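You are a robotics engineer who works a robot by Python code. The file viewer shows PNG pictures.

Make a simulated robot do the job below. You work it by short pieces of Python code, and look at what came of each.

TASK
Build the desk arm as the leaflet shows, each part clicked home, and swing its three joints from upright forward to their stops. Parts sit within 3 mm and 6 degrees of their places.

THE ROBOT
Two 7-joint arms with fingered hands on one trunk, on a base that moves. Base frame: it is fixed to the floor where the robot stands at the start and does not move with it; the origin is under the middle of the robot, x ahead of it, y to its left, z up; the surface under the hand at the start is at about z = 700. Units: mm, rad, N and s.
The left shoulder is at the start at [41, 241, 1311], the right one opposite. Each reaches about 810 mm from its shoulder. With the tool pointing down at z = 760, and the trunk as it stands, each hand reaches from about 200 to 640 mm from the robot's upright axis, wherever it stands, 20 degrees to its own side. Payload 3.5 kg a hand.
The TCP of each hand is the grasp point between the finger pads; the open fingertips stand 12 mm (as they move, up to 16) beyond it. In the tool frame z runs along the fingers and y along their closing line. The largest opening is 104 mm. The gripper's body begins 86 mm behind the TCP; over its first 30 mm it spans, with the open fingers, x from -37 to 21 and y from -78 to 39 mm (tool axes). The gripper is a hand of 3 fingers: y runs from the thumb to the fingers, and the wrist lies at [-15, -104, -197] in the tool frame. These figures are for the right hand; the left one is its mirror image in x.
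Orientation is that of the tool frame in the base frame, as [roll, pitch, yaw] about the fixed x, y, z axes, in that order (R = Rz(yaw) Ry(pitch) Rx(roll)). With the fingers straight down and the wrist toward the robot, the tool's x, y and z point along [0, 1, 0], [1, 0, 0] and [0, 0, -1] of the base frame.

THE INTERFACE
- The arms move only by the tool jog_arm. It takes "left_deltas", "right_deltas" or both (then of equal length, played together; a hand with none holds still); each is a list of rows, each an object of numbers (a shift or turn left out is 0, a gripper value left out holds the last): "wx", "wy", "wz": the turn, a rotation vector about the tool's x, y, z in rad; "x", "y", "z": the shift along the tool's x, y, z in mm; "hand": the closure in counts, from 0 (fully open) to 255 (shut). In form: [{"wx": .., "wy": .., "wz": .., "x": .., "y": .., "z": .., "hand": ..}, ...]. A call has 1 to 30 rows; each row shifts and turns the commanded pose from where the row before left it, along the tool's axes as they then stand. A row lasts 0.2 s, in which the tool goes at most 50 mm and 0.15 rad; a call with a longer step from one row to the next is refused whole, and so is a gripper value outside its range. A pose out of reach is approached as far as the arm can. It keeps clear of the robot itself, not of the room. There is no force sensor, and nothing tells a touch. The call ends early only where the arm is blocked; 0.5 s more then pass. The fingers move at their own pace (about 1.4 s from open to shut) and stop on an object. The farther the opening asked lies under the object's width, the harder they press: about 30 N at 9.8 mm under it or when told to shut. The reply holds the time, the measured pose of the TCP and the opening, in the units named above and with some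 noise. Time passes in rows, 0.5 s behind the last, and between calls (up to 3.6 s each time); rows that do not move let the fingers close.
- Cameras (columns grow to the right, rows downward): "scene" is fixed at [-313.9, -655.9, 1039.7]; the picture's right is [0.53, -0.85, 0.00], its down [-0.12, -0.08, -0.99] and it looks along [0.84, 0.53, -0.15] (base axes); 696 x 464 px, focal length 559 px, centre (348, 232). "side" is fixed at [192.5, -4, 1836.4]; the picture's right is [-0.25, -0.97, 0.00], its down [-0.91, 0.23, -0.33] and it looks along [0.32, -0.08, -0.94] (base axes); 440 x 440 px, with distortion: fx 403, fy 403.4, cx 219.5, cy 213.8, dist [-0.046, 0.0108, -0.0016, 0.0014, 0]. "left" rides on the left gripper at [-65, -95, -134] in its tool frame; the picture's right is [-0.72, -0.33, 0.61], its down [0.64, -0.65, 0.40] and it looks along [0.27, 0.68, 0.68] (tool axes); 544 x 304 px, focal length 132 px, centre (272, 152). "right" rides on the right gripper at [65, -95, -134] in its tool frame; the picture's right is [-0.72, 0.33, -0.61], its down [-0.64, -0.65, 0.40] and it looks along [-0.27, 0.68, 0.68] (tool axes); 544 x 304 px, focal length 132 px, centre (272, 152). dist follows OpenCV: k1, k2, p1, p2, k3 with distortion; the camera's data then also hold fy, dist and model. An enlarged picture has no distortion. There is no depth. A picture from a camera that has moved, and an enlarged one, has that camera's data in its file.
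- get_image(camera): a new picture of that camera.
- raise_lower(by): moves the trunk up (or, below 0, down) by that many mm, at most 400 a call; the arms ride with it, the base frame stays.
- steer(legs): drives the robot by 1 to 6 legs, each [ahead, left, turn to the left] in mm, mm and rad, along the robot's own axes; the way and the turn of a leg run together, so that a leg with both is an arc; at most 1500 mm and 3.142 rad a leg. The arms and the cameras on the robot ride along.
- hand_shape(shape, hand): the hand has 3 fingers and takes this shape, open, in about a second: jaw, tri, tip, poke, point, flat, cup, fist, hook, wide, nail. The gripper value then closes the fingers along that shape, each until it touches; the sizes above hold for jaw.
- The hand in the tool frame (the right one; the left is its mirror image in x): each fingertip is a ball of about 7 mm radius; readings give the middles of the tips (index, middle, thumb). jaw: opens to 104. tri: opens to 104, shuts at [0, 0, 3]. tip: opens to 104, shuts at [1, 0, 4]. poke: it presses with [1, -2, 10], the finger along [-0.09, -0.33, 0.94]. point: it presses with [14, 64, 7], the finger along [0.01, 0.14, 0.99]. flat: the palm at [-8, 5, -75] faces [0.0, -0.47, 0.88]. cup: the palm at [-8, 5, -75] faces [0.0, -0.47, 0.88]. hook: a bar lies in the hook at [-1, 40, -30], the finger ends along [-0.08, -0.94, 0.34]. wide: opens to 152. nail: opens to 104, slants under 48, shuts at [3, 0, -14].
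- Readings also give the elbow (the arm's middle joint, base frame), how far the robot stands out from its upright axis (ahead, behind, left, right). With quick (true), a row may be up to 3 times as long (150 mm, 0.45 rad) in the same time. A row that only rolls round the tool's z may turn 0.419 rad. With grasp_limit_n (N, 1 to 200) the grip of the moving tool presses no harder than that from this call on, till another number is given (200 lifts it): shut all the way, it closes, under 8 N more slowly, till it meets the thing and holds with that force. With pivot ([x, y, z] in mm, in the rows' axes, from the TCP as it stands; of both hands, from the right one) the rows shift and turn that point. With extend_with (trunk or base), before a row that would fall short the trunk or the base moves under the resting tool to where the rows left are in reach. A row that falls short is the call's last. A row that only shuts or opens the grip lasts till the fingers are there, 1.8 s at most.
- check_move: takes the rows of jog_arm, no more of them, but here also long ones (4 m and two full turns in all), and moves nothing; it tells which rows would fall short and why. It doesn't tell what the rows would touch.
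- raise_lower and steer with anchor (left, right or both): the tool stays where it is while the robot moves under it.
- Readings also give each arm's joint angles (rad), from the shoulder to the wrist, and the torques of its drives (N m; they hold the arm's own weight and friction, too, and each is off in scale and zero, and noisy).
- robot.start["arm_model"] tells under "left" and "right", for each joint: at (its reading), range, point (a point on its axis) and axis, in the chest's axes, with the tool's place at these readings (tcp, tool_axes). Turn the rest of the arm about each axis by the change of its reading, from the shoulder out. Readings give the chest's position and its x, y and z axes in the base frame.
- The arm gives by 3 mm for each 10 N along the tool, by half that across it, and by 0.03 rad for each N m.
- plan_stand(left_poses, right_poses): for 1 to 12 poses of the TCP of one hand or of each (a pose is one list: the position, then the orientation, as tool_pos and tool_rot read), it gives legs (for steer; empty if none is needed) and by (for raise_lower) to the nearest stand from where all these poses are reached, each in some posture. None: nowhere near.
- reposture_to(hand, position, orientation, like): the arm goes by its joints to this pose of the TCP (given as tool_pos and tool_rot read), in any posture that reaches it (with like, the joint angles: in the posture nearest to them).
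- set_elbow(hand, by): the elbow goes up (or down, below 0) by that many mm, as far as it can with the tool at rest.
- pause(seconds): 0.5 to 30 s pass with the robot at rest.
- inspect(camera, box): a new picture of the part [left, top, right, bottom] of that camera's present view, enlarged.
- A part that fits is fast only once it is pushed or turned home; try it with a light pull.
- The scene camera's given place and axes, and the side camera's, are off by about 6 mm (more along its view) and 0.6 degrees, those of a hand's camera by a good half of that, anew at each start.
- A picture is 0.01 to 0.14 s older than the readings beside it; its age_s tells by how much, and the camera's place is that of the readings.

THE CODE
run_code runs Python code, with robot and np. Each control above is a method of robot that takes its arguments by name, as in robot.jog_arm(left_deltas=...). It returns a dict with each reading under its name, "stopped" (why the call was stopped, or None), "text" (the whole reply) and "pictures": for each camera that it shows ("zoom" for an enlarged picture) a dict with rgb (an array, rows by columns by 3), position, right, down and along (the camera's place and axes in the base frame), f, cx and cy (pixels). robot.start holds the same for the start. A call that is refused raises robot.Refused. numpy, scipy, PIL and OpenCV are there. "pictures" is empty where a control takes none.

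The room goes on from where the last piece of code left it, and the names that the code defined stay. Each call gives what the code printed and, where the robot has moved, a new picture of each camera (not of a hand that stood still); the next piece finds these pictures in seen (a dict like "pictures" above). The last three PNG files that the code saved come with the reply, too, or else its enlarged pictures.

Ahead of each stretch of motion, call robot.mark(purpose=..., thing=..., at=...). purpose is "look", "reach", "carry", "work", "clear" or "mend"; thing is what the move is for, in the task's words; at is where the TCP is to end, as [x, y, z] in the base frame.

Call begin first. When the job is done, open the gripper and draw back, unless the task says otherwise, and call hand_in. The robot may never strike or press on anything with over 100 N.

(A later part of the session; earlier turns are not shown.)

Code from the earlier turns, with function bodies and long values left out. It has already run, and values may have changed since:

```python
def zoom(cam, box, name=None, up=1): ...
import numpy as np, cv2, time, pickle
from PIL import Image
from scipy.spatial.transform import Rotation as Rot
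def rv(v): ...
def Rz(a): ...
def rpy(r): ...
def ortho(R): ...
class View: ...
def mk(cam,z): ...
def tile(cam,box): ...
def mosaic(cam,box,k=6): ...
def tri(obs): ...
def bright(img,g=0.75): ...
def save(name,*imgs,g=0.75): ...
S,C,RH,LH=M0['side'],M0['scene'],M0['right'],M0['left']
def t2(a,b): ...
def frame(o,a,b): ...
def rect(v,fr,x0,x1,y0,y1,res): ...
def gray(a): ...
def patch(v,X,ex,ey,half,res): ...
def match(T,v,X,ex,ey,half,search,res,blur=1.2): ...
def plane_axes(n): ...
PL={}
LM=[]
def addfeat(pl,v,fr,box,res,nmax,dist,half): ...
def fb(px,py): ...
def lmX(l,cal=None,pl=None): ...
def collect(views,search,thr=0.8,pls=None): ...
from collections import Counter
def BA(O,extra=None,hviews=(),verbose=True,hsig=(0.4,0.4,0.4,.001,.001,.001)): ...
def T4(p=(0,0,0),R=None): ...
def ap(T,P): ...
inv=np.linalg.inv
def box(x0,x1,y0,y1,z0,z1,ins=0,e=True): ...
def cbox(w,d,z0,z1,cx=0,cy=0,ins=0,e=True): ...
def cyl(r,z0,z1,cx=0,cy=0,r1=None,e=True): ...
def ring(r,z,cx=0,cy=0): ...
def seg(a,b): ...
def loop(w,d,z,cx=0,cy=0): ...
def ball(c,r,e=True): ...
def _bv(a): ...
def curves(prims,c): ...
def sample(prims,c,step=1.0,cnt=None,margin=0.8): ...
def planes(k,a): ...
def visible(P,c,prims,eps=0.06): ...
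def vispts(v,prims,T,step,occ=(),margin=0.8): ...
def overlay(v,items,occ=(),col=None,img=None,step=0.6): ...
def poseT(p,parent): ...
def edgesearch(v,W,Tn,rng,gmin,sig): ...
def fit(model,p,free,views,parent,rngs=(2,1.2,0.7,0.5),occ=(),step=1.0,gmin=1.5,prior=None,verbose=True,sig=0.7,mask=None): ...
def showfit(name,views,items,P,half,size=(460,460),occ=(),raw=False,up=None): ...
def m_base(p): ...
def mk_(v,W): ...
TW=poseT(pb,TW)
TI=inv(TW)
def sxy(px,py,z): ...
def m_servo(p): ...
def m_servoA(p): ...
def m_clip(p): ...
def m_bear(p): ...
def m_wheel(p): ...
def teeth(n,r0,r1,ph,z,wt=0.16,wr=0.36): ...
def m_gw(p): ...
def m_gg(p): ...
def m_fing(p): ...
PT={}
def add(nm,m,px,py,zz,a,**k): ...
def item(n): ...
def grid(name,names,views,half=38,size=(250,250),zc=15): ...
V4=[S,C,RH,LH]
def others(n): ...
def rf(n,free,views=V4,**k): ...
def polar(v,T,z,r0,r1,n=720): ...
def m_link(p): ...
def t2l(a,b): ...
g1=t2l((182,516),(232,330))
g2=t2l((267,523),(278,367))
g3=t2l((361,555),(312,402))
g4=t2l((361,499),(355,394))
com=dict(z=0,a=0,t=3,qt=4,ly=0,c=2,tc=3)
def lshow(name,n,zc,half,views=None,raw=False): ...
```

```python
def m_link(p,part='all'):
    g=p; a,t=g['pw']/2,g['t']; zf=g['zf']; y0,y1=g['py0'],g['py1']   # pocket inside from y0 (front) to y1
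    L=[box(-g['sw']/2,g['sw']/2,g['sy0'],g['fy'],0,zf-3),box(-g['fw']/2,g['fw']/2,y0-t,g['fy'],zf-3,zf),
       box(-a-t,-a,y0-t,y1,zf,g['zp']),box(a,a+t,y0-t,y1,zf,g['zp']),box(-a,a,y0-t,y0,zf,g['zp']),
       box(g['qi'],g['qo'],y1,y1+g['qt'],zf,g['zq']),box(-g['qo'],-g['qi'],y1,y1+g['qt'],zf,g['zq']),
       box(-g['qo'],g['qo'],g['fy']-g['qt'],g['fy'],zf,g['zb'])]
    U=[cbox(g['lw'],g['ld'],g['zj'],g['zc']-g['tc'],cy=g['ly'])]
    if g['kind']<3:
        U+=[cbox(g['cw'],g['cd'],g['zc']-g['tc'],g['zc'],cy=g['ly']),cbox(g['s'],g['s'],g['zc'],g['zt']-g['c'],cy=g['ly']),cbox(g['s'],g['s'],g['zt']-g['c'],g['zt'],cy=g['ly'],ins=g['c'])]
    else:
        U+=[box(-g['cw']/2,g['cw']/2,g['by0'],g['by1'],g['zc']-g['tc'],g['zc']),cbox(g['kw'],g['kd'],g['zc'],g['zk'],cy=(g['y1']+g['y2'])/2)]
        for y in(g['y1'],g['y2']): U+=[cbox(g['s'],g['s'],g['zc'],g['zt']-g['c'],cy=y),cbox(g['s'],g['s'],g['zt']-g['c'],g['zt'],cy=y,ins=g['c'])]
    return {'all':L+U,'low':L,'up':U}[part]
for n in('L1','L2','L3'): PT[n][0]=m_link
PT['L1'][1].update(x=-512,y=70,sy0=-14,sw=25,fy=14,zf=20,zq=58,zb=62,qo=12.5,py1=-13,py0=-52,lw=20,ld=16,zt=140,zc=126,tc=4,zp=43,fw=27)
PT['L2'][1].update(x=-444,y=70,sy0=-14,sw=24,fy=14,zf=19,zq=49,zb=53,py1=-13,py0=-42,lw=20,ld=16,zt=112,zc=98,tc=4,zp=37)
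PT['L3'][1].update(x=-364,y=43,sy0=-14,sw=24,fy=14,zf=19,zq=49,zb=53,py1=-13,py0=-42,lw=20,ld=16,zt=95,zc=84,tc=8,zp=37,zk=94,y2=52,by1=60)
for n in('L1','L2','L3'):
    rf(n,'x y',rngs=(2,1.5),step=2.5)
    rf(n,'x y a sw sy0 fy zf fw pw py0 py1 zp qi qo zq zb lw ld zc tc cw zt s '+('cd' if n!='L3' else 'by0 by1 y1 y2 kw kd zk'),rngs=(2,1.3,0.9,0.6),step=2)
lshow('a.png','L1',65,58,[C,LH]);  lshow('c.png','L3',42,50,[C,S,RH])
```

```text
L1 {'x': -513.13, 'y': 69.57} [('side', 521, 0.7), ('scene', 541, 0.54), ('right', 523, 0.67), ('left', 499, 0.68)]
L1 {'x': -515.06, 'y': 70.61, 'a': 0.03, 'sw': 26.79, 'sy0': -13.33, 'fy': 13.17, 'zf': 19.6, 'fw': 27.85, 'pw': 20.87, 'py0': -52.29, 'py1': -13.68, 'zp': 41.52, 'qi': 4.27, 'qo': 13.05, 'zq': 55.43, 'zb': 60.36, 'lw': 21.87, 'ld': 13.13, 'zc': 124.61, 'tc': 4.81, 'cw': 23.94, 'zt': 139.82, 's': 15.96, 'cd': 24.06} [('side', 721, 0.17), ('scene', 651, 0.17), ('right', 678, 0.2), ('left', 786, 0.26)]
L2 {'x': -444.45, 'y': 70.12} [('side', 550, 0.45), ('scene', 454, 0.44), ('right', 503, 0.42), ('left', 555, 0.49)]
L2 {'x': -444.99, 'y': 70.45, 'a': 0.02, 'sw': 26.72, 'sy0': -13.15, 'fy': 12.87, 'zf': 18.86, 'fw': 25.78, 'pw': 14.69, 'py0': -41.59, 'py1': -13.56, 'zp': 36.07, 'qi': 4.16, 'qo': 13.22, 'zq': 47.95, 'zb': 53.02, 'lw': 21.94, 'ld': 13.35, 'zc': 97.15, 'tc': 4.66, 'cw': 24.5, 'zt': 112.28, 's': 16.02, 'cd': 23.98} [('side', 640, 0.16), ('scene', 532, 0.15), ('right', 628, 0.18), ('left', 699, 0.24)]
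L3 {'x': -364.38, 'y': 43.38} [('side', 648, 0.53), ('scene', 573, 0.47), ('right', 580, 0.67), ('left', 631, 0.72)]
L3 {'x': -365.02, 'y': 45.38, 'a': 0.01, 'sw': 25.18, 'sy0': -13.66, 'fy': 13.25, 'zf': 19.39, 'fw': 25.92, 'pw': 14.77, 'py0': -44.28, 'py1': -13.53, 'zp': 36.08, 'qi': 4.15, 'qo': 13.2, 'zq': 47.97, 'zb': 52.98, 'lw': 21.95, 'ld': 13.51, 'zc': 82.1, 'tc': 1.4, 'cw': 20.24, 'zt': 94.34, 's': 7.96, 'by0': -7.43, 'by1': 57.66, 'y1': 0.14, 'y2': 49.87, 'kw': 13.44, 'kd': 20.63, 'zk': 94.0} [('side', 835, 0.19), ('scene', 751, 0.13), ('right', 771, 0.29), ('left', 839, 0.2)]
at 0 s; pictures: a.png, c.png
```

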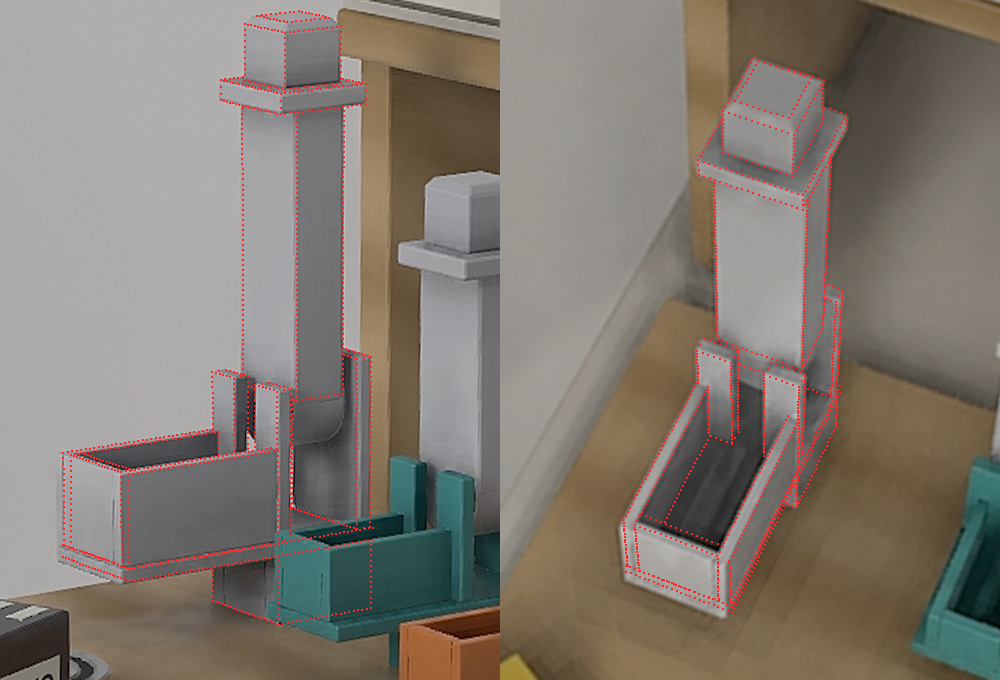

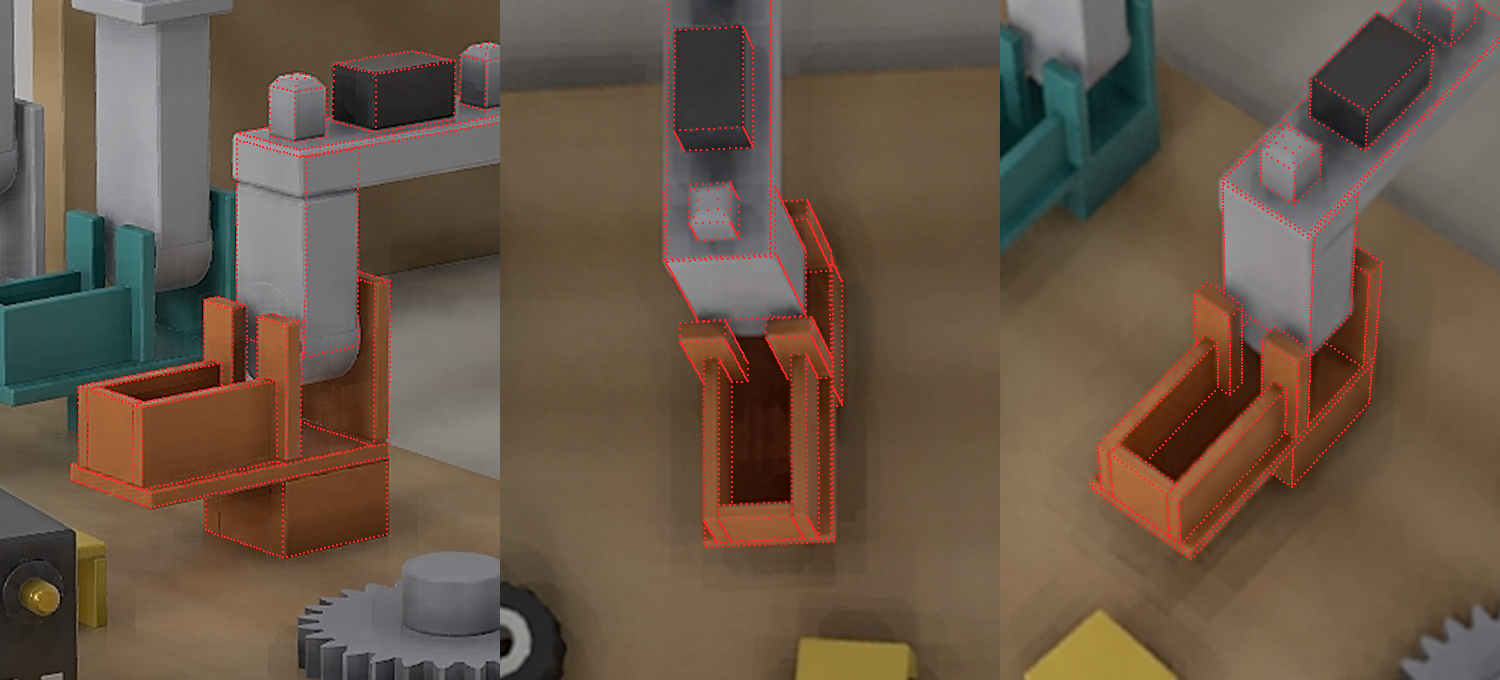

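```python
TW=TW@T4([0,0,-0.35]); TI=inv(TW)
for n in('L1','L2','L3'): PT[n][1].update(a=0,sw=26.6,sy0=-13.3,fy=13.3,zf=19.5,lw=22,ld=14,qi=4.15,qo=13.2,py1=-13.5,c=2)
PT['L1'][1].update(zc=125,zt=140.2,tc=5,s=16,cw=24,cd=24,zj=49,zq=55.8,zb=60.7,zp=41.9,fw=27)
PT['L2'][1].update(zc=97.5,zt=112.6,tc=5,s=16,cw=24,cd=24,zj=42,zq=48.3,zb=53.3,zp=36.4,fw=26.3,py0=-43)
PT['L3'][1].update(zc=82.5,zt=94.6,tc=8,s=8,cw=22,by0=-8,by1=58,y1=0,y2=50,zj=42,zq=48.3,zb=53.3,zp=36.4,fw=26.3,py0=-43,zk=94.4)
for n in('L1','L2','L3'): rf(n,'x y py0 py1 pw zf zp',rngs=(1.5,0.9,0.6),step=1.5)
for n in('b1','b2'): PT[n][1].update(h=30.5,w=14,d=28); rf(n,'x y a w d h',rngs=(1,0.6))
def orth(v,T,x0,x1,y0,y1,z,res): return rect(v,(ap(T,[0,0,z]),T[:3,0],T[:3,1],T[:3,2]),x0,x1,y0,y1,res)
ims=[]
for v in(S,LH):
    row=[]
    for n,z in(('L1',41.9),('L2',36.4),('L3',36.4)): row.append(orth(v,item(n)[1],-16,16,-60,-5,z,0.125))
    for n in('b1','b2'): row.append(orth(v,item(n)[1],-16,16,-25,30,30,0.125))
    ims.append(np.hstack(row))
im=bright(np.vstack(ims),0.6); im[::40,::4]=(255,0,0); Image.fromarray(im).save('a.png')
print('leaflet', ap(TI,[S.onplane(np.array(q)*2+.5,*PL['leaf']) for q in((131,467),(601,442),(597,112))]))
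t2l((619,441),(578,383)); t2l((1001,302),(1228,619)); t2l((611,492),(575,548))
print('table front',ap(TI,S.onz(np.array([[153,769],[1084,716]])*2,700.)))
print('robot',ap(TI,[0,0,0]),'shaft',TW[:3,3])
```

```text
L1 {'x': -515.03, 'y': 70.51, 'py0': -52.16, 'py1': -13.66, 'pw': 20.83, 'zf': 19.81, 'zp': 41.88} [('side', 993, 0.26), ('scene', 891, 0.2), ('right', 930, 0.3), ('left', 1053, 0.29)]
L2 {'x': -445.02, 'y': 70.49, 'py0': -44.32, 'py1': -13.54, 'pw': 14.72, 'zf': 19.88, 'zp': 36.36} [('side', 931, 0.21), ('scene', 749, 0.17), ('right', 893, 0.28), ('left', 975, 0.24)]
L3 {'x': -364.99, 'y': 45.38, 'py0': -44.22, 'py1': -13.54, 'pw': 14.77, 'zf': 19.69, 'zp': 36.44} [('side', 1116, 0.2), ('scene', 976, 0.16), ('right', 1041, 0.28), ('left', 1150, 0.23)]
b1 {'x': -198.4, 'y': -28.77, 'a': 38.14, 'w': 13.53, 'd': 27.77, 'h': 29.4} [('side', 188, 0.2), ('scene', 188, 0.23), ('right', 203, 0.22), ('left', 199, 0.14)]
b2 {'x': -173.46, 'y': -81.9, 'a': -4.1, 'w': 13.85, 'd': 27.25, 'h': 30.21} [('side', 157, 0.2), ('scene', 199, 0.21), ('right', 158, 0.18), ('left', 202, 0.17)]
leaflet [[-557.8   117.1   137.11]
 [-142.52  117.08  137.68]
 [-141.75  266.53  396.34]]
[-125.08  121.    131.12] [1.3 1.3]
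[302.79 317.84  -7.21] [0.67 0.67]
[-128.31  124.43   -6.23] [0.33 0.33]
table front [[-572.2  -125.32   -8.1 ]
 [ 302.84 -127.25   -8.1 ]]
robot [-159.77 -497.11 -708.1 ] shaft [ 458.71 -249.46  708.1 ]
at 0 s; pictures: a.png
```

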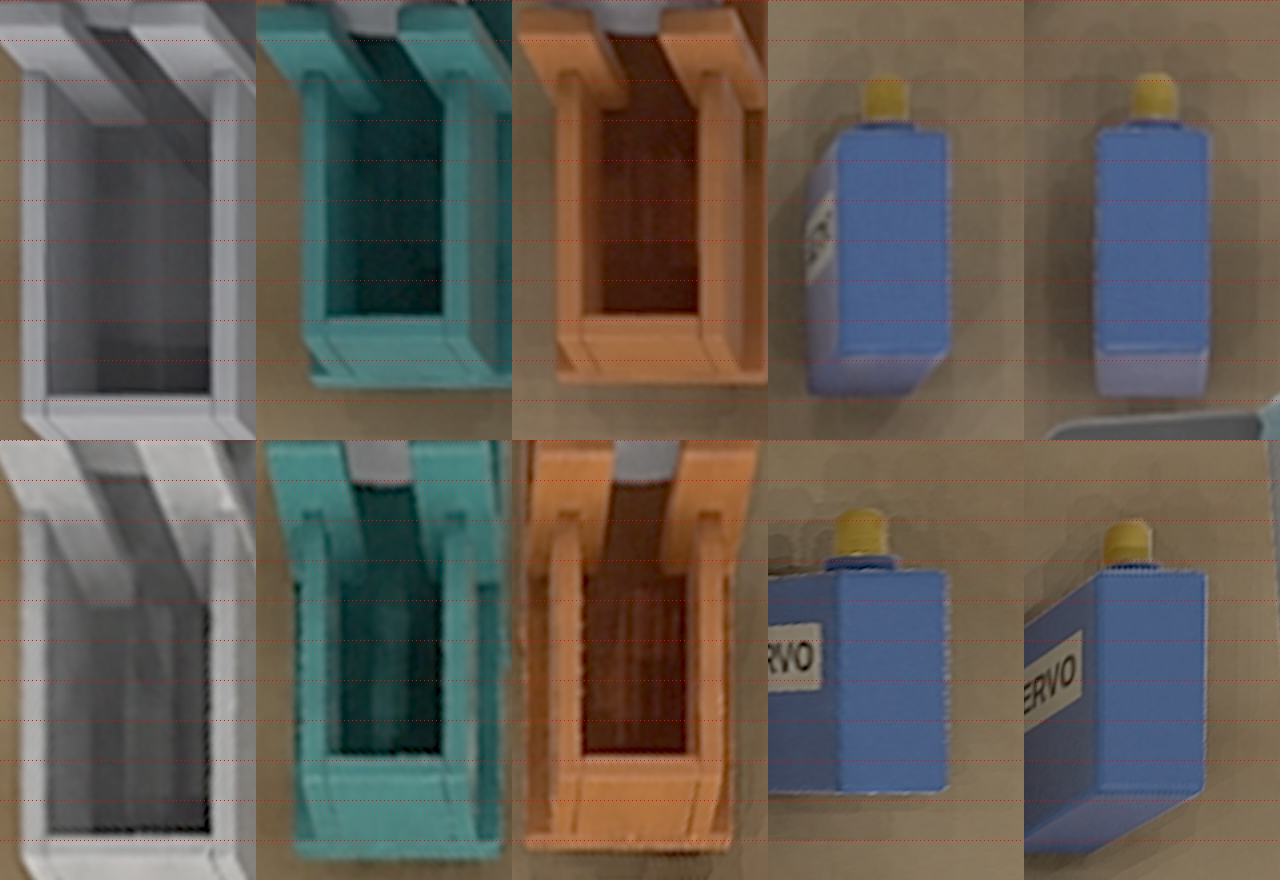

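```python
PT['L1'][1].update(py0=-54.3,py1=-13.5,pw=20.8,zf=19.7); 
for n in('L2','L3'): PT[n][1].update(py0=-44.3,py1=-13.5,pw=14.8,zf=19.7)
lib = r'''
AM=robot.start['arm_model']
def _rod(a,t):
    K=np.array([[0,-a[2],a[1]],[a[2],0,-a[0]],[-a[1],a[0],0]]); return np.eye(3)+np.sin(t)*K+(1-np.cos(t))*K@K
ARM={h:dict(at=np.array(m['at']),rng=np.array(m['range']),pt=np.array(m['point']),ax=np.array(m['axis'])/np.linalg.norm(m['axis'],axis=1)[:,None],T=T4(m['tcp'],ortho(np.array(m['tool_axes']).T))) for h,m in AM.items()}
def fk(h,q,full=False):
    A=ARM[h]; R=np.eye(3); p=np.zeros(3); P=[];X=[]
    for i in range(7):
        P.append(R@A['pt'][i]+p); X.append(R@A['ax'][i])
        Ri=_rod(A['ax'][i],q[i]-A['at'][i]); p=R@(A['pt'][i]-Ri@A['pt'][i])+p; R=R@Ri
    T=T4(p,R)@A['T']
    return (T,np.array(P),np.array(X)) if full else T
def ik(h,Tc,q0,it=60,center=0.0):
    A=ARM[h]; q=np.array(q0,float); lo,hi=A['rng'].T; mid=(lo+hi)/2; hw=(hi-lo)/2
    for k in range(it):
        T,P,X=fk(h,q,True); e=np.r_[(Tc[:3,3]-T[:3,3])/300,Rot.from_matrix(Tc[:3,:3]@T[:3,:3].T).as_rotvec()]
        J=np.vstack([np.cross(X,T[:3,3]-P).T/300,X.T]); Jp=J.T@inv(J@J.T+1e-3*np.eye(6))
        dq=Jp@e
        if center and k<it-8: u=(q-mid)/hw; dq+=(np.eye(7)-Jp@J)@(-center*u**7)
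        elif np.linalg.norm(e)<1e-4: break
        q=np.clip(q+dq*min(1,0.4/(abs(dq).max()+1e-9)),lo,hi)
    return q,np.linalg.norm(e[:3])*300+np.linalg.norm(e[3:])*200,np.minimum(q-lo,hi-q)
def chestT(r): return T4(r['chest position'],ortho(np.array(r['chest axes']).T))
def Rtool(phi,tilt=0,lean=0):
    # table frame. phi: heading of tool y (deg); tilt: turn about tool y; lean: turn about tool x
    y=np.array([np.cos(np.radians(phi)),np.sin(np.radians(phi)),0]); z=np.array([0,0,-1.])
    return np.stack([np.cross(y,z),y,z],1)@rv([0,np.radians(tilt),0])@rv([np.radians(lean),0,0])
def TP(p,phi,tilt=0,lean=0): return TW@T4(p,Rtool(phi,tilt,lean))
def aspose(T): return [float(x) for x in np.r_[T[:3,3],Rot.from_matrix(T[:3,:3]).as_euler('xyz')]]
'''
open('lib4.py','w').write(lib); exec(lib)
CH=chestT(robot.start)
for h in('left','right'):
    print(h,(CH@fk(h,robot.start[h+'_joint angles']))[:3,3],robot.start[h+'_tool_pos'])
    q=np.zeros(7); T,P,X=fk(h,q,True); print(P,np.linalg.norm(P[5]-P[1]))
def pxy(n): return [PT[n][1]['x'],PT[n][1]['y']]
jobs=[('bear',pxy('bear')+[10],60,[0,0,45],60),('sA',pxy('sA')+[30],23,[-62,0,30],90),('gw',pxy('gw')+[10],99.5,[0,0,50],90),('gg',pxy('gg')+[17],90,[-52,0,57],90),
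('L1',pxy('L1')+[108],90,[0,0,158],90),('sB',pxy('sB')+[34],79,[0,-35,103],180),('cB',pxy('cB')+[15],155,[0,-35,106],180),('L2',pxy('L2')+[80],90,[0,0,255],90),
('b1',pxy('b1')+[28],218,[0,-30,222],180),('b1L',pxy('b1')+[28],38,[0,-30,222],0),('c1',pxy('c1')+[13],85,[0,-30,224],180),('L3',pxy('L3')+[70],90,[0,0,345],90),('b2',pxy('b2')+[28],176,[0,-30,320],180),('c2',pxy('c2')+[13],60,[0,-30,322],0),
('f1',pxy('f1')+[35],90,[0,0,390],90),('f2',pxy('f2')+[35],90,[0,50,390],90),('wh1',pxy('wh1')+[10],90,[0,0,407],90),('wh2',pxy('wh2')+[10],90,[0,50,407],90)]
for n,a,pa,b,pb_ in jobs:
    s=n.ljust(5)
    for h in('left','right'):
        r=robot.plan_stand(**{h+'_poses':[aspose(TP(a,pa)),aspose(TP(b,pb_))]})
        s+=' | %s %s %s'%(h,r.get('legs'),r.get('by'))
    print(s)
print(r['text'])
```

```text
left [ 421.33  248.47 1052.03] [420.0, 248.5, 1051.6]
[[  20.    173.5     0.  ]
 [  20.    240.5     0.  ]
 [  20.03  240.55  -90.47]
 [  48.79  240.52 -301.67]
 [  20.12  240.53 -390.78]
 [  20.18  240.49 -580.09]
 [  20.19  240.49 -635.07]] 580.0872690104882
right [ 397.18  -99.79 1057.51] [398.2, -98.7, 1058.2]
[[  20.   -173.5     0.  ]
 [  20.   -240.5     0.  ]
 [  20.02 -240.54  -90.47]
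 [  48.74 -240.57 -301.65]
 [  20.01 -240.5  -390.74]
 [  20.01 -240.54 -580.14]
 [  19.96 -240.55 -635.2 ]] 580.1428523132147
bear  | left [] -400.0 | right [[0.0, 225.0, 0.0]] -300.0
sA    | left [] -400.0 | right [[0.0, 150.0, 0.0]] -300.0
gw    | left [[75.0, -150.0, 0.0]] -100.0 | right [] -200.0
gg    | left [] -400.0 | right [] -200.0
L1    | left [[0.0, -75.0, 0.0]] -300.0 | right [[150.0, 225.0, 0.0]] -100.0
sB    | left [[75.0, -300.0, 0.0]] -100.0 | right [[0.0, 75.0, 0.0]] -100.0
cB    | left [[75.0, -300.0, 0.0]] -100.0 | right [] -100.0
L2    | left [[0.0, -75.0, 0.0]] -200.0 | right [[75.0, 150.0, 0.0]] -200.0
b1    | left [[0.0, -150.0, 0.0], [0.0, 0.0, -0.262]] -200.0 | right [] -300.0
b1L   | left [[75.0, -75.0, 0.0], [0.0, 0.0, -0.262]] 0.0 | right [] -300.0
c1    | left [[0.0, -225.0, 0.0]] -200.0 | right [[0.0, 75.0, 0.0]] -200.0
L3    | left [[75.0, -75.0, 0.0]] -200.0 | right [] -400.0
b2    | left [[0.0, -300.0, 0.0]] -100.0 | right [] -100.0
c2    | left [[150.0, 0.0, 0.0]] -100.0 | right [[75.0, 225.0, 0.0]] -300.0
f1    | left [[75.0, -75.0, 0.0]] -100.0 | right [] -300.0
f2    | left [[75.0, -150.0, 0.0]] -100.0 | right [] -200.0
wh1   | left [[75.0, -75.0, 0.0]] -100.0 | right [[75.0, 75.0, 0.0]] -200.0
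wh2   | left [[75.0, -75.0, 0.0], [0.0, 0.0, -0.262]] 0.0 | right [[75.0, 150.0, 0.0]] -200.0
legs: [[75.0, 150.0, 0.0]]
by: -200.0
at 0 s; pictures: scene, side
```

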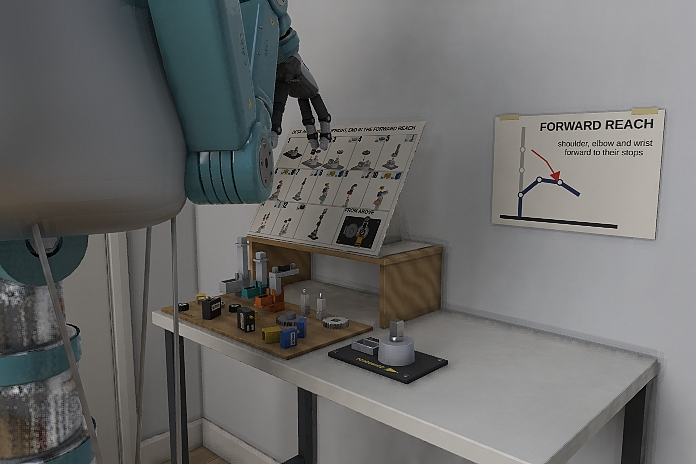

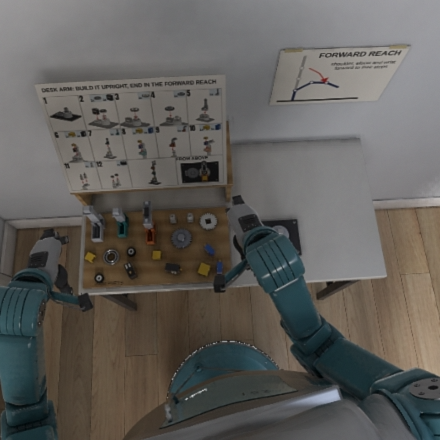

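```python
def chest_at(rx,ry,hd,z,pitch=0.058,fx=21):
    B=TW@T4([rx,ry,-TW[2,3]],Rz(np.radians(90+hd))); return B@T4([fx,0,z],rv([0,pitch,0]))
SEED={'left':[0.5,0.5,-0.4,1.6,0.3,-1.2,0.3],'right':[0.5,0.5,-0.4,1.6,-0.3,-1.2,0.3]}
# closed form over the elbow's swivel is not needed: a few seeds suffice
def body_clear(h,q):
    T,P,X=fk(h,q,True); pts=np.vstack([np.linspace(P[3],P[5],5),np.linspace(P[2]*0.4+P[3]*0.6,P[3],2)])
    d=np.maximum(abs(pts-np.array([10,0,-130]))-np.array([50,70,150]),0); return np.linalg.norm(d,axis=1).min()-70-45
def score(h,Tw,Cw):
    Tc=inv(Cw)@Tw; best=(-9,None)
    for s in([0.6,0.4,-0.4,1.5,0.2,-1.2,0.2],[0.9,1.0,-1.0,1.5,0.8,-1.0,0.0]):
        q,e,m=ik(h,Tc,s,it=30,center=0.3)
        sc=min(m.min(),q[3]-0.45,body_clear(h,q)/60+0.2) if e<2 else -e/100
        if sc>best[0]: best=(sc,q)
    return best
t=time.time()
J=[('bear',[(pxy('bear')+[10],60,[0,0,45],45),(pxy('bear')+[10],120,[0,0,45],90)]),('sA',[(pxy('sA')+[30],23,[-62,0,30],90)]),('gw',[(pxy('gw')+[10],120,[0,0,50],110)]),
('L1',[(pxy('L1')+[108],90,[0,0,158],90),(pxy('L1')+[108],0,[0,0,158],0),(pxy('L1')+[108],180,[0,0,158],180)]),('sB',[(pxy('sB')+[34],79,[0,-35,103],180),(pxy('sB')+[34],-101,[0,-35,103],0)]),
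('b1',[(pxy('b1')+[28],218,[0,-30,222],180),(pxy('b1')+[28],38,[0,-30,222],0)]),('c1',[(pxy('c1')+[13],85,[0,-30,224],180),(pxy('c1')+[13],85,[0,-30,224],0)]),
('L3',[(pxy('L3')+[70],90,[0,0,345],90),(pxy('L3')+[70],0,[0,0,345],0),(pxy('L3')+[70],180,[0,0,345],180)]),('c2',[(pxy('c2')+[13],60,[0,-30,322],0)]),
('f1',[(pxy('f1')+[35],90,[0,0,420],90),(pxy('f1')+[35],180,[0,0,420],180),(pxy('f1')+[35],0,[0,0,420],0)]),('wh2',[(pxy('wh2')+[10],90,[0,50,430],45),(pxy('wh2')+[10],120,[0,50,430],120)])]
for rx,ry,hd,z in [(-160,-410,0,1150),(-100,-410,0,1150),(-160,-410,10,1150),(-160,-410,-15,1150),(-230,-410,0,1150),(-330,-410,0,1150),(-160,-410,0,1230),(-100,-410,0,1230)]:
    Cw=chest_at(rx,ry,hd,z); s=''
    for n,opts in J:
        s+=' %s:'%n
        for h in('left','right'):
            b=[(min(score(h,TP(a,pa),Cw)[0],score(h,TP(b_,p2),Cw)[0]),p2) for a,pa,b_,p2 in opts]
            s+=''.join('%s%d(%.1f)'%(h[0],p,v) for v,p in b if v>0.05)
    print((rx,ry,hd,z),s)
print(time.time()-t)
save('a.png',np.zeros((8,8,3),np.uint8))
```

```text
(-160, -410, 0, 1150)  bear:l45(0.3)l90(0.1) sA:l90(0.3) gw:r110(0.4) L1:l90(0.1)l0(0.4) sB:l0(0.4)r180(0.1) b1:l0(0.4)r180(0.5) c1:l0(0.4) L3:l90(0.1)l0(0.3) c2:l0(0.4) f1:l90(0.1)l0(0.3)r90(0.1)r180(0.2) wh2:l45(0.3)
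(-100, -410, 0, 1150)  bear:l45(0.5)l90(0.3) sA:l90(0.4) gw:l110(0.2)r110(0.4) L1:l90(0.2)l0(0.4) sB:l0(0.4) b1:l0(0.5)r180(0.3) c1:l0(0.4) L3:l90(0.3)l0(0.5) c2:l0(0.5) f1:l90(0.3)l0(0.5) wh2:l45(0.4)l120(0.1)
(-160, -410, 10, 1150)  bear:l45(0.1) sA:l90(0.2) gw:r110(0.3) L1:l0(0.1) sB:l0(0.2)r180(0.2) b1:l0(0.2)r180(0.3) c1:l0(0.2)r180(0.1) L3:l0(0.1)r90(0.1)r180(0.3) c2:l0(0.2) f1:l0(0.1)r90(0.2)r180(0.4) wh2:
(-160, -410, -15, 1150)  bear:l45(0.4)l90(0.3) sA:l90(0.3) gw:l110(0.1)r110(0.3) L1:l90(0.1)l0(0.7) sB:l0(0.4) b1:l0(0.4)r180(0.1) c1:l0(0.2) L3:l90(0.3)l0(0.6) c2:l0(0.5) f1:l90(0.4)l0(0.6) wh2:l45(0.2)l120(0.2)
(-230, -410, 0, 1150)  bear:l45(0.1) sA:l90(0.1) gw:r110(0.4) L1:l0(0.1) sB:l0(0.1)r180(0.2) b1:l0(0.2)r180(0.5) c1:l0(0.2)r180(0.2) L3:l0(0.1)r90(0.2)r180(0.3) c2:l0(0.1) f1:r90(0.3)r180(0.4) wh2:
(-330, -410, 0, 1150)  bear:r90(0.3) sA: gw:r110(0.5) L1:r180(0.1) sB:r180(0.2)r0(0.1) b1:r180(0.6)r0(0.1) c1:r180(0.4)r0(0.1) L3:r90(0.3)r180(0.3) c2: f1:r90(0.3)r180(0.2)r0(0.1) wh2:r45(0.1)r120(0.2)
(-160, -410, 0, 1230)  bear:l45(0.3)l90(0.1) sA:l90(0.3) gw:r110(0.5) L1:l90(0.1)l0(0.3) sB:l0(0.3) b1:l0(0.4)r180(0.4) c1:l0(0.4) L3:l90(0.1)l0(0.4) c2:l0(0.4) f1:l90(0.1)l0(0.3) wh2:l45(0.3)
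(-100, -410, 0, 1230)  bear:l45(0.5)l90(0.3) sA:l90(0.5) gw:l110(0.1)r110(0.3) L1:l90(0.3)l0(0.1) sB:l0(0.4) b1:l0(0.6)r180(0.1) c1:l0(0.6) L3:l90(0.3)l0(0.5) c2:l0(0.6) f1:l90(0.3)l0(0.5) wh2:l45(0.5)l120(0.1)
28.78472113609314
at 0 s; pictures: a.png
```

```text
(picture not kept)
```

```python
Pz=[('bear',pxy('bear')+[10],75,0),('bearP',[0,0,45],45,0),('sA',pxy('sA')+[30],23,0),('sAP',[-62,0,30],90,0),('gw',pxy('gw')+[10],54,0),('gwP',[0,0,50],45,0),('ggP',[-52,0,57],30,0),
('L1',pxy('L1')+[108],90,0),('L1_0',pxy('L1')+[128],0,0),('L1P',[0,0,158],90,0),('L1P0',[0,0,178],0,0),('sB',pxy('sB')+[34],-101,0),('sBP',[0,-35,103],0,0),('cB',pxy('cB')+[15],-25,0),('c2',pxy('c2')+[13],60,0),('c1',pxy('c1')+[13],85,0),('b2P',[0,-30,350],0,0),
('L3P',[0,0,370],90,0),('f2',pxy('f2')+[35],0,0),('f2P',[0,50,420],0,0),('f2P9',[0,50,420],90,0),('wP',[0,0,440],30,0),('wh2',pxy('wh2')+[10],45,0)]
for rx,ry,hd,z in [(-110,-410,-5,1212),(-110,-410,-5,1162),(-130,-400,-8,1190),(-90,-420,-5,1190),(-130,-420,-12,1170)]:
    Cw=chest_at(rx,ry,hd,z)
    print((rx,ry,hd,z),' '.join('%s %.1f'%(n,score('left',TP(p,f,t_),Cw)[0]) for n,p,f,t_ in Pz))
for q in([0.0,0.12,0.0,0.5,0,0,0],[-0.1,0.15,0.0,0.9,0,-0.3,0],[-0.2,0.12,0.0,0.7,0,0,0]):
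    T,P,X=fk('right',q,True); T=CH@T; print(T[:3,3],T[:3,:3].T.ravel(),ap(CH,P[[3,5]]).ravel())
r=robot.check_move(left_deltas=[{'z':100}]); print(r['text'])
save('a.png',np.zeros((8,8,3),np.uint8))
```

```text
(-110, -410, -5, 1212) bear 0.7 bearP 0.5 sA 0.7 sAP 0.5 gw 0.9 gwP 0.6 ggP 0.7 L1 0.8 L1_0 0.5 L1P 0.2 L1P0 0.6 sB 0.4 sBP 0.6 cB 0.9 c2 0.9 c1 0.5 b2P 0.6 L3P 0.4 f2 0.8 f2P 0.5 f2P9 0.4 wP 0.6 wh2 0.7
(-110, -410, -5, 1162) bear 0.6 bearP 0.6 sA 0.6 sAP 0.4 gw 0.8 gwP 0.6 ggP 0.8 L1 0.7 L1_0 0.5 L1P 0.2 L1P0 0.6 sB 0.4 sBP 0.6 cB 0.7 c2 0.8 c1 0.3 b2P 0.6 L3P 0.4 f2 0.9 f2P 0.5 f2P9 0.4 wP 0.6 wh2 0.5
(-130, -400, -8, 1190) bear 0.6 bearP 0.6 sA 0.6 sAP 0.5 gw 0.8 gwP 0.6 ggP 0.8 L1 0.6 L1_0 0.7 L1P 0.2 L1P0 0.6 sB 0.4 sBP 0.6 cB 0.7 c2 0.8 c1 0.4 b2P 0.6 L3P 0.4 f2 1.0 f2P 0.6 f2P9 0.4 wP 0.6 wh2 0.7
(-90, -420, -5, 1190) bear 0.7 bearP 0.6 sA 0.7 sAP 0.5 gw 0.9 gwP 0.6 ggP 0.8 L1 0.8 L1_0 0.4 L1P 0.2 L1P0 0.7 sB 0.4 sBP 0.7 cB 0.8 c2 0.8 c1 0.5 b2P 0.7 L3P 0.4 f2 0.8 f2P 0.6 f2P9 0.4 wP 0.6 wh2 0.6
(-130, -420, -12, 1170) bear 0.5 bearP 0.6 sA 0.5 sAP 0.4 gw 0.7 gwP 0.6 ggP 0.7 L1 0.6 L1_0 0.6 L1P 0.2 L1P0 0.7 sB 0.4 sBP 0.7 cB 0.7 c2 0.8 c1 0.3 b2P 0.7 L3P 0.4 f2 1.0 f2P 0.6 f2P9 0.4 wP 0.6 wh2 0.6
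[ 207.75 -317.54  533.31] [-0.01  0.99 -0.12  0.98 -0.02 -0.2  -0.2  -0.12 -0.97] [  52.36 -276.48 1010.2   145.52 -307.37  747.99]
[ 252.   -329.89  574.81] [-0.02  0.99 -0.15  0.98 -0.01 -0.2  -0.2  -0.15 -0.97] [  22.49 -285.44 1011.78  189.76 -314.67  789.18]
[ 148.02 -312.08  536.72] [-0.03  0.99 -0.12  0.98  0.01 -0.2  -0.2  -0.12 -0.97] [  -7.59 -276.48 1013.96   85.89 -304.18  751.51]
every row is in reach
left fingertips at the last pose, as now bent (base frame): [[479.0, 242.0, 949.0], [480.0, 259.0, 948.0], [362.0, 248.0, 950.0]]
at 0 s; pictures: scene, side, a.png
```

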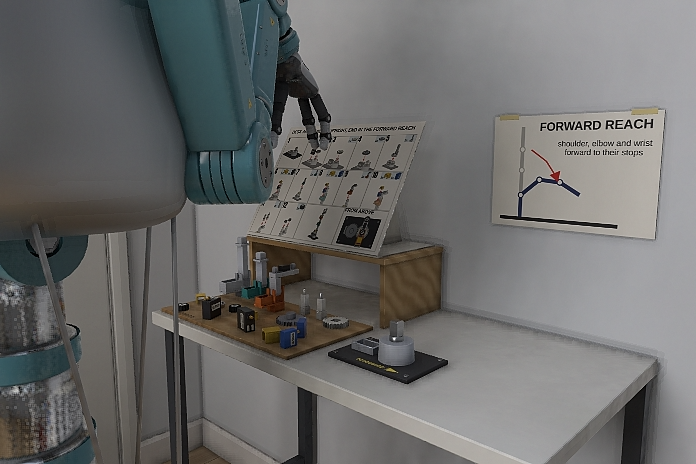

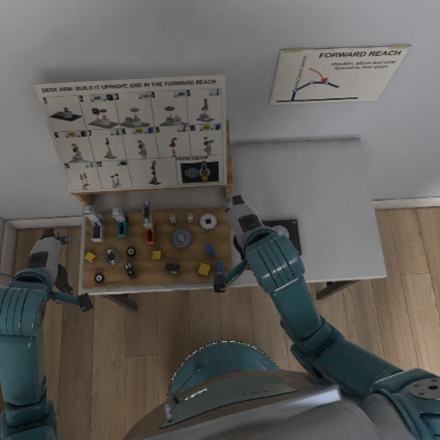

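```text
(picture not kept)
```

```python
lib = r'''
from scipy.spatial.transform import Slerp
def meas(r,h='left'): return T4(r[h+'_tool_pos'],rpy(r[h+'_tool_rot']))
def desc(T):
    L=TI@T; y=L[:3,1]; phi=np.degrees(np.arctan2(y[1],y[0])); e=np.degrees(Rot.from_matrix(Rtool(phi).T@L[:3,:3]).as_rotvec())
    return '%s phi %.2f lean %.2f tilt %.2f'%(L[:3,3],phi,e[0],e[1])
def dense(T0,wps,blend):
    Ts=[T0]+list(wps); n=len(Ts); P=np.array([T[:3,3] for T in Ts]); L=np.linalg.norm(np.diff(P,axis=0),axis=1)
    bl=np.broadcast_to(blend,(max(n-2,1),)); pts=[];us=[]; a=0.
    for i in range(n-1):
        b=1.
        if i<n-2: r=min(bl[i],L[i]*(0.9 if i==0 else 0.5),L[i+1]*(0.9 if i==n-3 else 0.5)); b=1-r/max(L[i],1e-9) if L[i]>1e-6 else 1.
        for t in np.linspace(a,b,60): pts.append(P[i]+t*(P[i+1]-P[i])); us.append(i+t)
        if i<n-2:
            a=r/max(L[i+1],1e-9) if L[i+1]>1e-6 else 0.; A=pts[-1]; B=P[i+1]+a*(P[i+2]-P[i+1]); u0,u1=i+b,i+1+a
            for t in np.linspace(0,1,40)[1:-1]: pts.append((1-t)**2*A+2*t*(1-t)*P[i+1]+t*t*B); us.append((1-t)**2*u0+2*t*(1-t)*(i+1)+t*t*u1)
    R=Slerp(np.arange(n),Rot.from_matrix([T[:3,:3] for T in Ts]))(np.clip(us,0,n-1))
    return np.array(pts),R
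def path(T0,wps,v=40,w=0.13,blend=40,v0=8,v1=5,acc=9):
    P,R=dense(T0,wps,blend); dp=np.linalg.norm(np.diff(P,axis=0),axis=1); dr=(R[:-1].inv()*R[1:]).magnitude()
    ds=np.maximum(dp,dr*v/w)+1e-9; s=np.r_[0,np.cumsum(ds)]; g=np.linspace(0,s[-1],400)
    vel=np.minimum(v,np.minimum(np.sqrt(v0**2+2*acc*g),np.sqrt(v1**2+2*acc*0.7*(s[-1]-g))))
    t=np.r_[0,np.cumsum(np.diff(g)/((vel[1:]+vel[:-1])/2))]; N=max(1,int(np.ceil(t[-1]-1e-6)))
    sk=np.interp(np.arange(1,N+1)/N*t[-1],t,g); Rk=Slerp(s,R)(np.clip(sk,0,s[-1])).as_matrix()
    return [T4([np.interp(x,s,P[:,i]) for i in range(3)],r) for x,r in zip(sk,Rk)]
def torows(T0,Ts,hand=None):
    rows=[]
    for i,T in enumerate(Ts):
        D=inv(T0)@T; w=Rot.from_matrix(D[:3,:3]).as_rotvec(); T0=T
        rows.append(dict(x=float(D[0,3]),y=float(D[1,3]),z=float(D[2,3]),wx=float(w[0]),wy=float(w[1]),wz=float(w[2])))
    for i,c in (hand or {}).items(): rows[min(i,len(rows)-1)]['hand']=c
    return rows
def cnt(mm): return int(round(np.clip(255*(1-mm/104),0,255)))
LOG=[]
def report(r,h='left'):
    global LAST
    LAST=r; M=meas(r,h); d=TW[:3,:3].T@(M[:3,3]-CMD[h][:3,3]); w=np.degrees(TW[:3,:3].T@Rot.from_matrix(M[:3,:3]@CMD[h][:3,:3].T).as_rotvec())
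    print('t %.1f'%r['time'],desc(M),'| off',d,w,'| w',r[h+'_width'],('STOP '+str(r['stopped'])) if r['stopped'] else '')
    LOG.append((CMD[h].copy(),{k:v for k,v in r.items() if k!='pictures'})); return d
def play(Ts,hand=None,h='left',**k):
    rows=torows(CMD[h],Ts,hand)
    for i in range(0,len(rows),30):
        r=robot.jog_arm(**{h+'_deltas':rows[i:i+30]},**k); CMD[h]=Ts[min(i+30,len(Ts))-1].copy()
        if r['stopped']: break
    report(r,h); return r
def check(Ts,h='left',T0=None):
    T0=CMD[h] if T0 is None else T0
    if len(Ts)>30: Ts=[Ts[int(round(i))] for i in np.linspace(0,len(Ts)-1,30)]
    t=robot.check_move(**{h+'_deltas':torows(T0,Ts)})['text']; ok=t.startswith('every row is in reach')
    if not ok: print(t)
    return ok
def go(wps,hand=None,h='left',kw={},**k):
    Ts=path(CMD[h],wps,**k)
    if not check(Ts,h): raise RuntimeError('not in reach')
    return play(Ts,hand,h,**kw)
def mark(purpose,thing,T): robot.mark(purpose=purpose,thing=thing,at=[float(x) for x in T[:3,3]])
def sh(T,d): 
    T=T.copy(); T[:3,3]+=TW[:3,:3]@np.asarray(d,float); return T
def blank(): Image.fromarray(np.zeros((8,8,3),np.uint8)).save('a.png')
'''
open('lib5.py','w').write(lib); exec(lib)
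R0=np.array([[0,1.,0],[1,0,0],[0,0,-1]]).T
CMD={h:T4(robot.start[h+'_tool_pos'],R0) for h in('left','right')}
Rp=R0@rv([0.2,0,0]); print(Rp.T)
wps=[T4([270,-320,930],R0),T4([120,-340,600],Rp)]
Ts=path(CMD['right'],wps,v=48,blend=150); print(len(Ts),check(Ts,'right'))
print(robot.check_move(right_deltas=torows(CMD['right'],Ts))['text'])
q=robot.start['right_joint angles']
for T in Ts[::3]+Ts[-1:]:
    q,e,m=ik('right',inv(CH)@T,q,center=0.1); print(T[:3,3],q,round(e,1),ap(CH,fk('right',q,True)[1][3]))
```

```text
[[ 0.    1.    0.  ]
 [ 0.98  0.   -0.2 ]
 [-0.2   0.   -0.98]]
right hand would fall short: row 5, 6, 7, 8 (row 5: joint 4 at its end (1 is at the shoulder); short by 33.0 mm and 0.0 rad; another posture of the arm reaches the last pose; with extend_with the robot looks for a place from which the rows are in reach)
right fingertips at the last pose, as now bent (base frame): [[175.0, -335.0, 585.0], [176.0, -352.0, 584.0], [61.0, -341.0, 609.0]]
19 False
right hand would fall short: row 5, 6, 7, 8 (row 5: joint 4 at its end (1 is at the shoulder); short by 33.0 mm and 0.0 rad; another posture of the arm reaches the last pose; with extend_with the robot looks for a place from which the rows are in reach)
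right fingertips at the last pose, as now bent (base frame): [[175.0, -335.0, 585.0], [176.0, -352.0, 584.0], [61.0, -341.0, 609.0]]
[ 392.98 -107.72 1052.98] [ 0.27 -0.17 -0.4   2.34 -0.34 -1.96  0.17] 0.0 [ 128.47 -178.24 1027.39]
[ 355.51 -172.39 1015.51] [ 0.05  0.   -0.25  2.5  -0.15 -1.86  0.15] 0.0 [  65.12 -234.21 1008.83]
[ 293.52 -268.69  945.45] [-0.43  0.27  0.1   2.51  0.21 -1.4   0.17] 15.0 [ -68.79 -323.17 1040.91]
[ 229.58 -322.18  838.67] [-0.71  0.26  0.23  2.25  0.36 -0.92 -0.01] 0.0 [-140.59 -324.81 1083.59]
[ 173.99 -332.8   718.79] [-0.7   0.25  0.15  1.82  0.4  -0.58 -0.14] 0.0 [-137.99 -318.05 1079.16]
[ 136.44 -337.81  636.17] [-0.59  0.29  0.03  1.43  0.48 -0.33 -0.21] 0.0 [-110.09 -326.04 1062.67]
[ 120. -340.  600.] [-0.5   0.32 -0.07  1.21  0.55 -0.2  -0.23] 0.0 [ -87.7  -333.45 1052.89]
[ 120. -340.  600.] [-0.5   0.32 -0.08  1.21  0.54 -0.2  -0.22] 0.0 [ -87.56 -334.   1053.02]
at 0 s; pictures: scene, side
```

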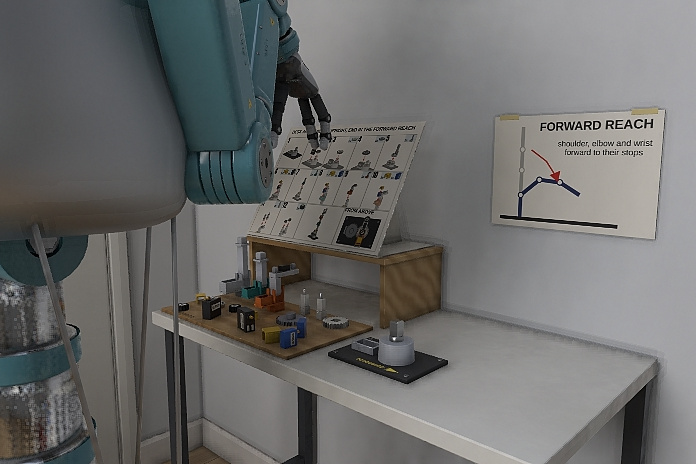

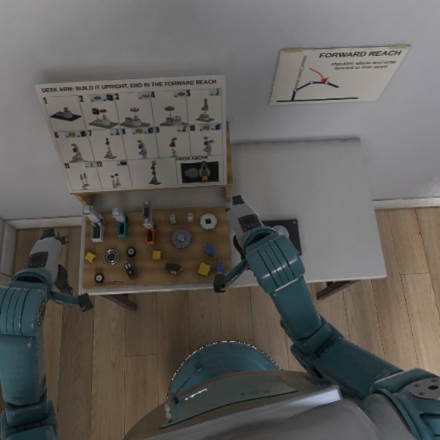

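```python
wps=[T4([350,-230,920],R0),T4([205,-320,780],R0@rv([0.1,0,0])),T4([125,-320,560],Rp)]
Ts=path(CMD['right'],wps,v=48,blend=100); ok=check(Ts,'right'); print(len(Ts),ok)
if ok:
    mark('clear','right hand out of the way of the desk arm',wps[-1])
    r=play(Ts,h='right'); print(r['right_tool_pos'],r['right_tool_rot'],r['right_elbow'])
    B=TW@T4([-110,-415,-TW[2,3]],Rz(np.radians(85))); hd=np.arctan2(B[1,0],B[0,0]); print(B[:3,3],hd)
    # an arc: chord turned back by half the turn
    d=Rz(-hd/2)@(B[:3,3]-[1.6,-0.2,0]); k=(hd/2)/np.sin(hd/2); leg=[float(d[0]*k),float(d[1]*k),float(hd)]; print(leg)
    Tl=B@CMD['left']; mark('reach','bearing',Tl)
    r=robot.steer(legs=[leg]); print(r['text'])
```

```text
19 True
t 4.2 [ 132.23 -317.05 -148.8 ] phi 100.77 lean 11.32 tilt 0.17 | off [ 0.84 -2.28 -0.7 ] [0.1  0.19 0.01] | w 103.8 
[122.6, -320.4, 559.3] [-2.944, -0.003, 1.571] [-44.4, -328.8, 1034.4]
[ 71.42 -64.18   0.  ] -0.274386511125524
[78.15785046133473, -53.99559918285262, -0.274386511125524]
time: 5.8
left_tool_pos: [543.4, 60.1, 1050.9]
left_tool_rot: [-3.141, 0.0, 1.297]
left_width: 103.8
left_shape: jaw
left_fingertips: [[-6.0, 58.3, 3.0], [10.7, 59.0, 4.0], [0.1, -59.3, 2.4]]
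left_joint angles: [0.326, 0.393, -0.119, 2.327, 0.33, -1.866, 0.367]
left_joint torques: [6.67, 2.79, 1.29, 3.63, -0.2, 0.67, 0.08]
left_elbow: [300.9, 240.0, 1051.1]
right_tool_pos: [102.4, -407.3, 558.9]
right_tool_rot: [-2.942, -0.003, 1.297]
right_width: 103.8
right_shape: jaw
right_fingertips: [[6.5, 57.9, 2.9], [-10.8, 59.0, 4.1], [0.3, -58.9, 1.7]]
right_joint angles: [-0.33, 0.321, -0.279, 0.906, 0.075, -0.023, 0.347]
right_joint torques: [-2.24, 3.77, 0.87, 2.1, 0.13, 0.15, 0.04]
right_elbow: [-60.8, -366.8, 1034.0]
trunk travel left (down, up): [-407.0, 347.0]
robot x, y, heading: [68.2, -60.4, -0.275]
stands out: [497.0, 240.0, 417.0, 394.0]
chest position: [90.7, -69.8, 1312.8]
chest axes: [[0.961, -0.2701, -0.0586], [0.2706, 0.9627, 0.0005], [0.0563, -0.0164, 0.9983]]
at 6 s; pictures: scene, right, left, side
```

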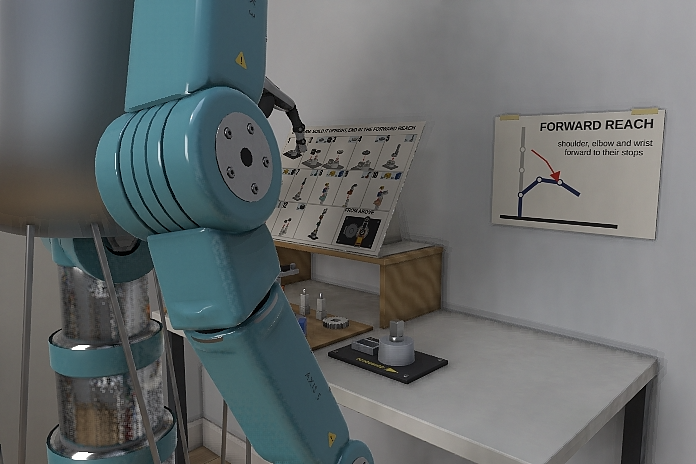

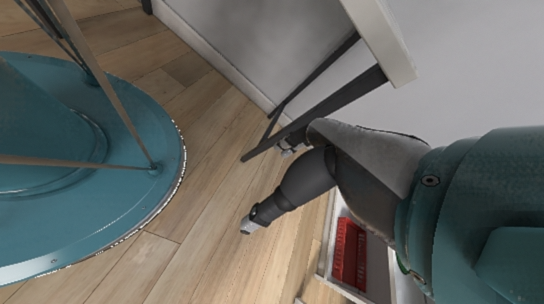

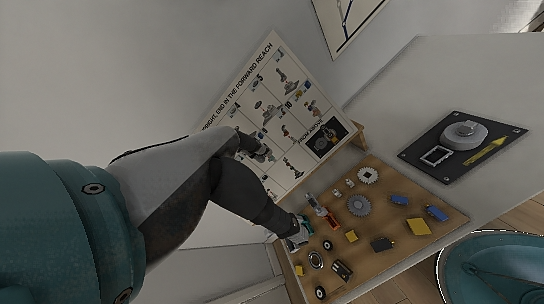

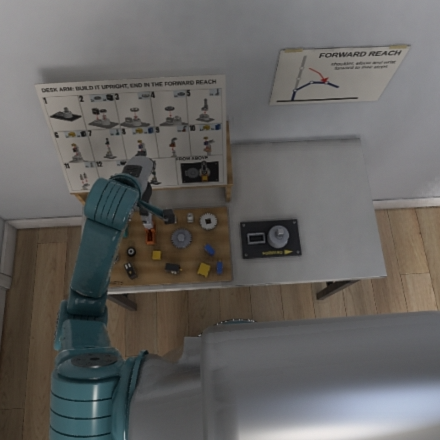

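```python
lib = r'''
def boxof(cam,P,pad=4):
    z=robot.get_image(camera=cam)['pictures'][cam]; v=mk(cam,z); p,R=v.pose(); P=np.asarray(P,float); P=P[((P-p)@R[:,2])>20]; uv=v.proj(P)
    return [uv[:,0].min()-pad,uv[:,1].min()-pad,uv[:,0].max()+pad,uv[:,1].max()+pad]
def corners(x0,x1,y0,y1,z0,z1): return ap(TW,[[x,y,z] for x in(x0,x1) for y in(y0,y1) for z in(z0,z1)])
def shot(cam,P,pad=4,k=6):
    v=mosaic(cam,boxof(cam,P,pad),k)
    if cam=='left': v.tool=meas(LAST)
    return v
'''
open('lib6.py','w').write(lib); exec(lib)
LAST=r
v1=mosaic('left',[200,0,544,304]); v1.tool=meas(r); LH.tool=meas(robot.start)
for v in(LH,v1): print(inv(v.tool)@T4(v.pos0,v.R0))
S1=shot('side',corners(-110,70,-60,60,0,70))
O1=collect([v1],8,0.88); print(Counter(LM[o[0]]['pl'] for o in O1)); print(np.median([o[4] for o in O1],0))
mark('reach','bearing',T4(np.array(r['left_tool_pos'])-[0,0,110]))
r=robot.raise_lower(by=-110); print(r['text']); LAST=r
blank()
```

```text
[[  -0.72    0.64    0.27  -65.07]
 [  -0.33   -0.65    0.68  -91.83]
 [   0.61    0.4     0.68 -133.45]
 [   0.      0.      0.      1.  ]]
[[  -0.72    0.64    0.27  -63.06]
 [  -0.33   -0.65    0.68  -94.44]
 [   0.61    0.4     0.68 -136.24]
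 [   0.      0.      0.      1.  ]]
Counter({'leaf': 56, 'plate': 4, 'post': 3, 'board': 2})
[-1.26  1.21]
time: 7.7
left_tool_pos: [542.8, 60.6, 943.5]
left_tool_rot: [3.14, 0.0, 1.297]
left_width: 103.8
left_shape: jaw
left_fingertips: [[-6.0, 58.3, 3.0], [10.7, 59.0, 4.0], [0.1, -59.3, 2.4]]
left_joint angles: [0.333, 0.44, -0.117, 2.421, 0.356, -1.88, 0.422]
left_joint torques: [5.51, 2.96, 1.16, 3.22, -0.29, 0.83, 0.03]
left_elbow: [313.8, 248.1, 941.2]
right_tool_pos: [102.6, -407.6, 450.6]
right_tool_rot: [-2.942, -0.003, 1.297]
right_width: 103.8
right_shape: jaw
right_fingertips: [[6.5, 57.9, 2.9], [-10.8, 59.0, 4.1], [0.3, -58.9, 1.7]]
right_joint angles: [-0.309, 0.311, -0.251, 0.908, 0.162, 0.019, 0.236]
right_joint torques: [-2.37, 3.38, 0.92, 1.67, 0.06, 0.31, -0.06]
right_elbow: [-46.9, -368.5, 925.1]
trunk travel left (down, up): [-297.0, 457.0]
robot x, y, heading: [68.4, -60.7, -0.275]
stands out: [497.0, 240.0, 432.0, 391.0]
chest position: [114.7, -76.0, 1205.2]
chest axes: [[0.9546, -0.2687, -0.1282], [0.271, 0.9626, 0.0], [0.1234, -0.0347, 0.9918]]
at 8 s; pictures: scene, right, left, side, a.png
```

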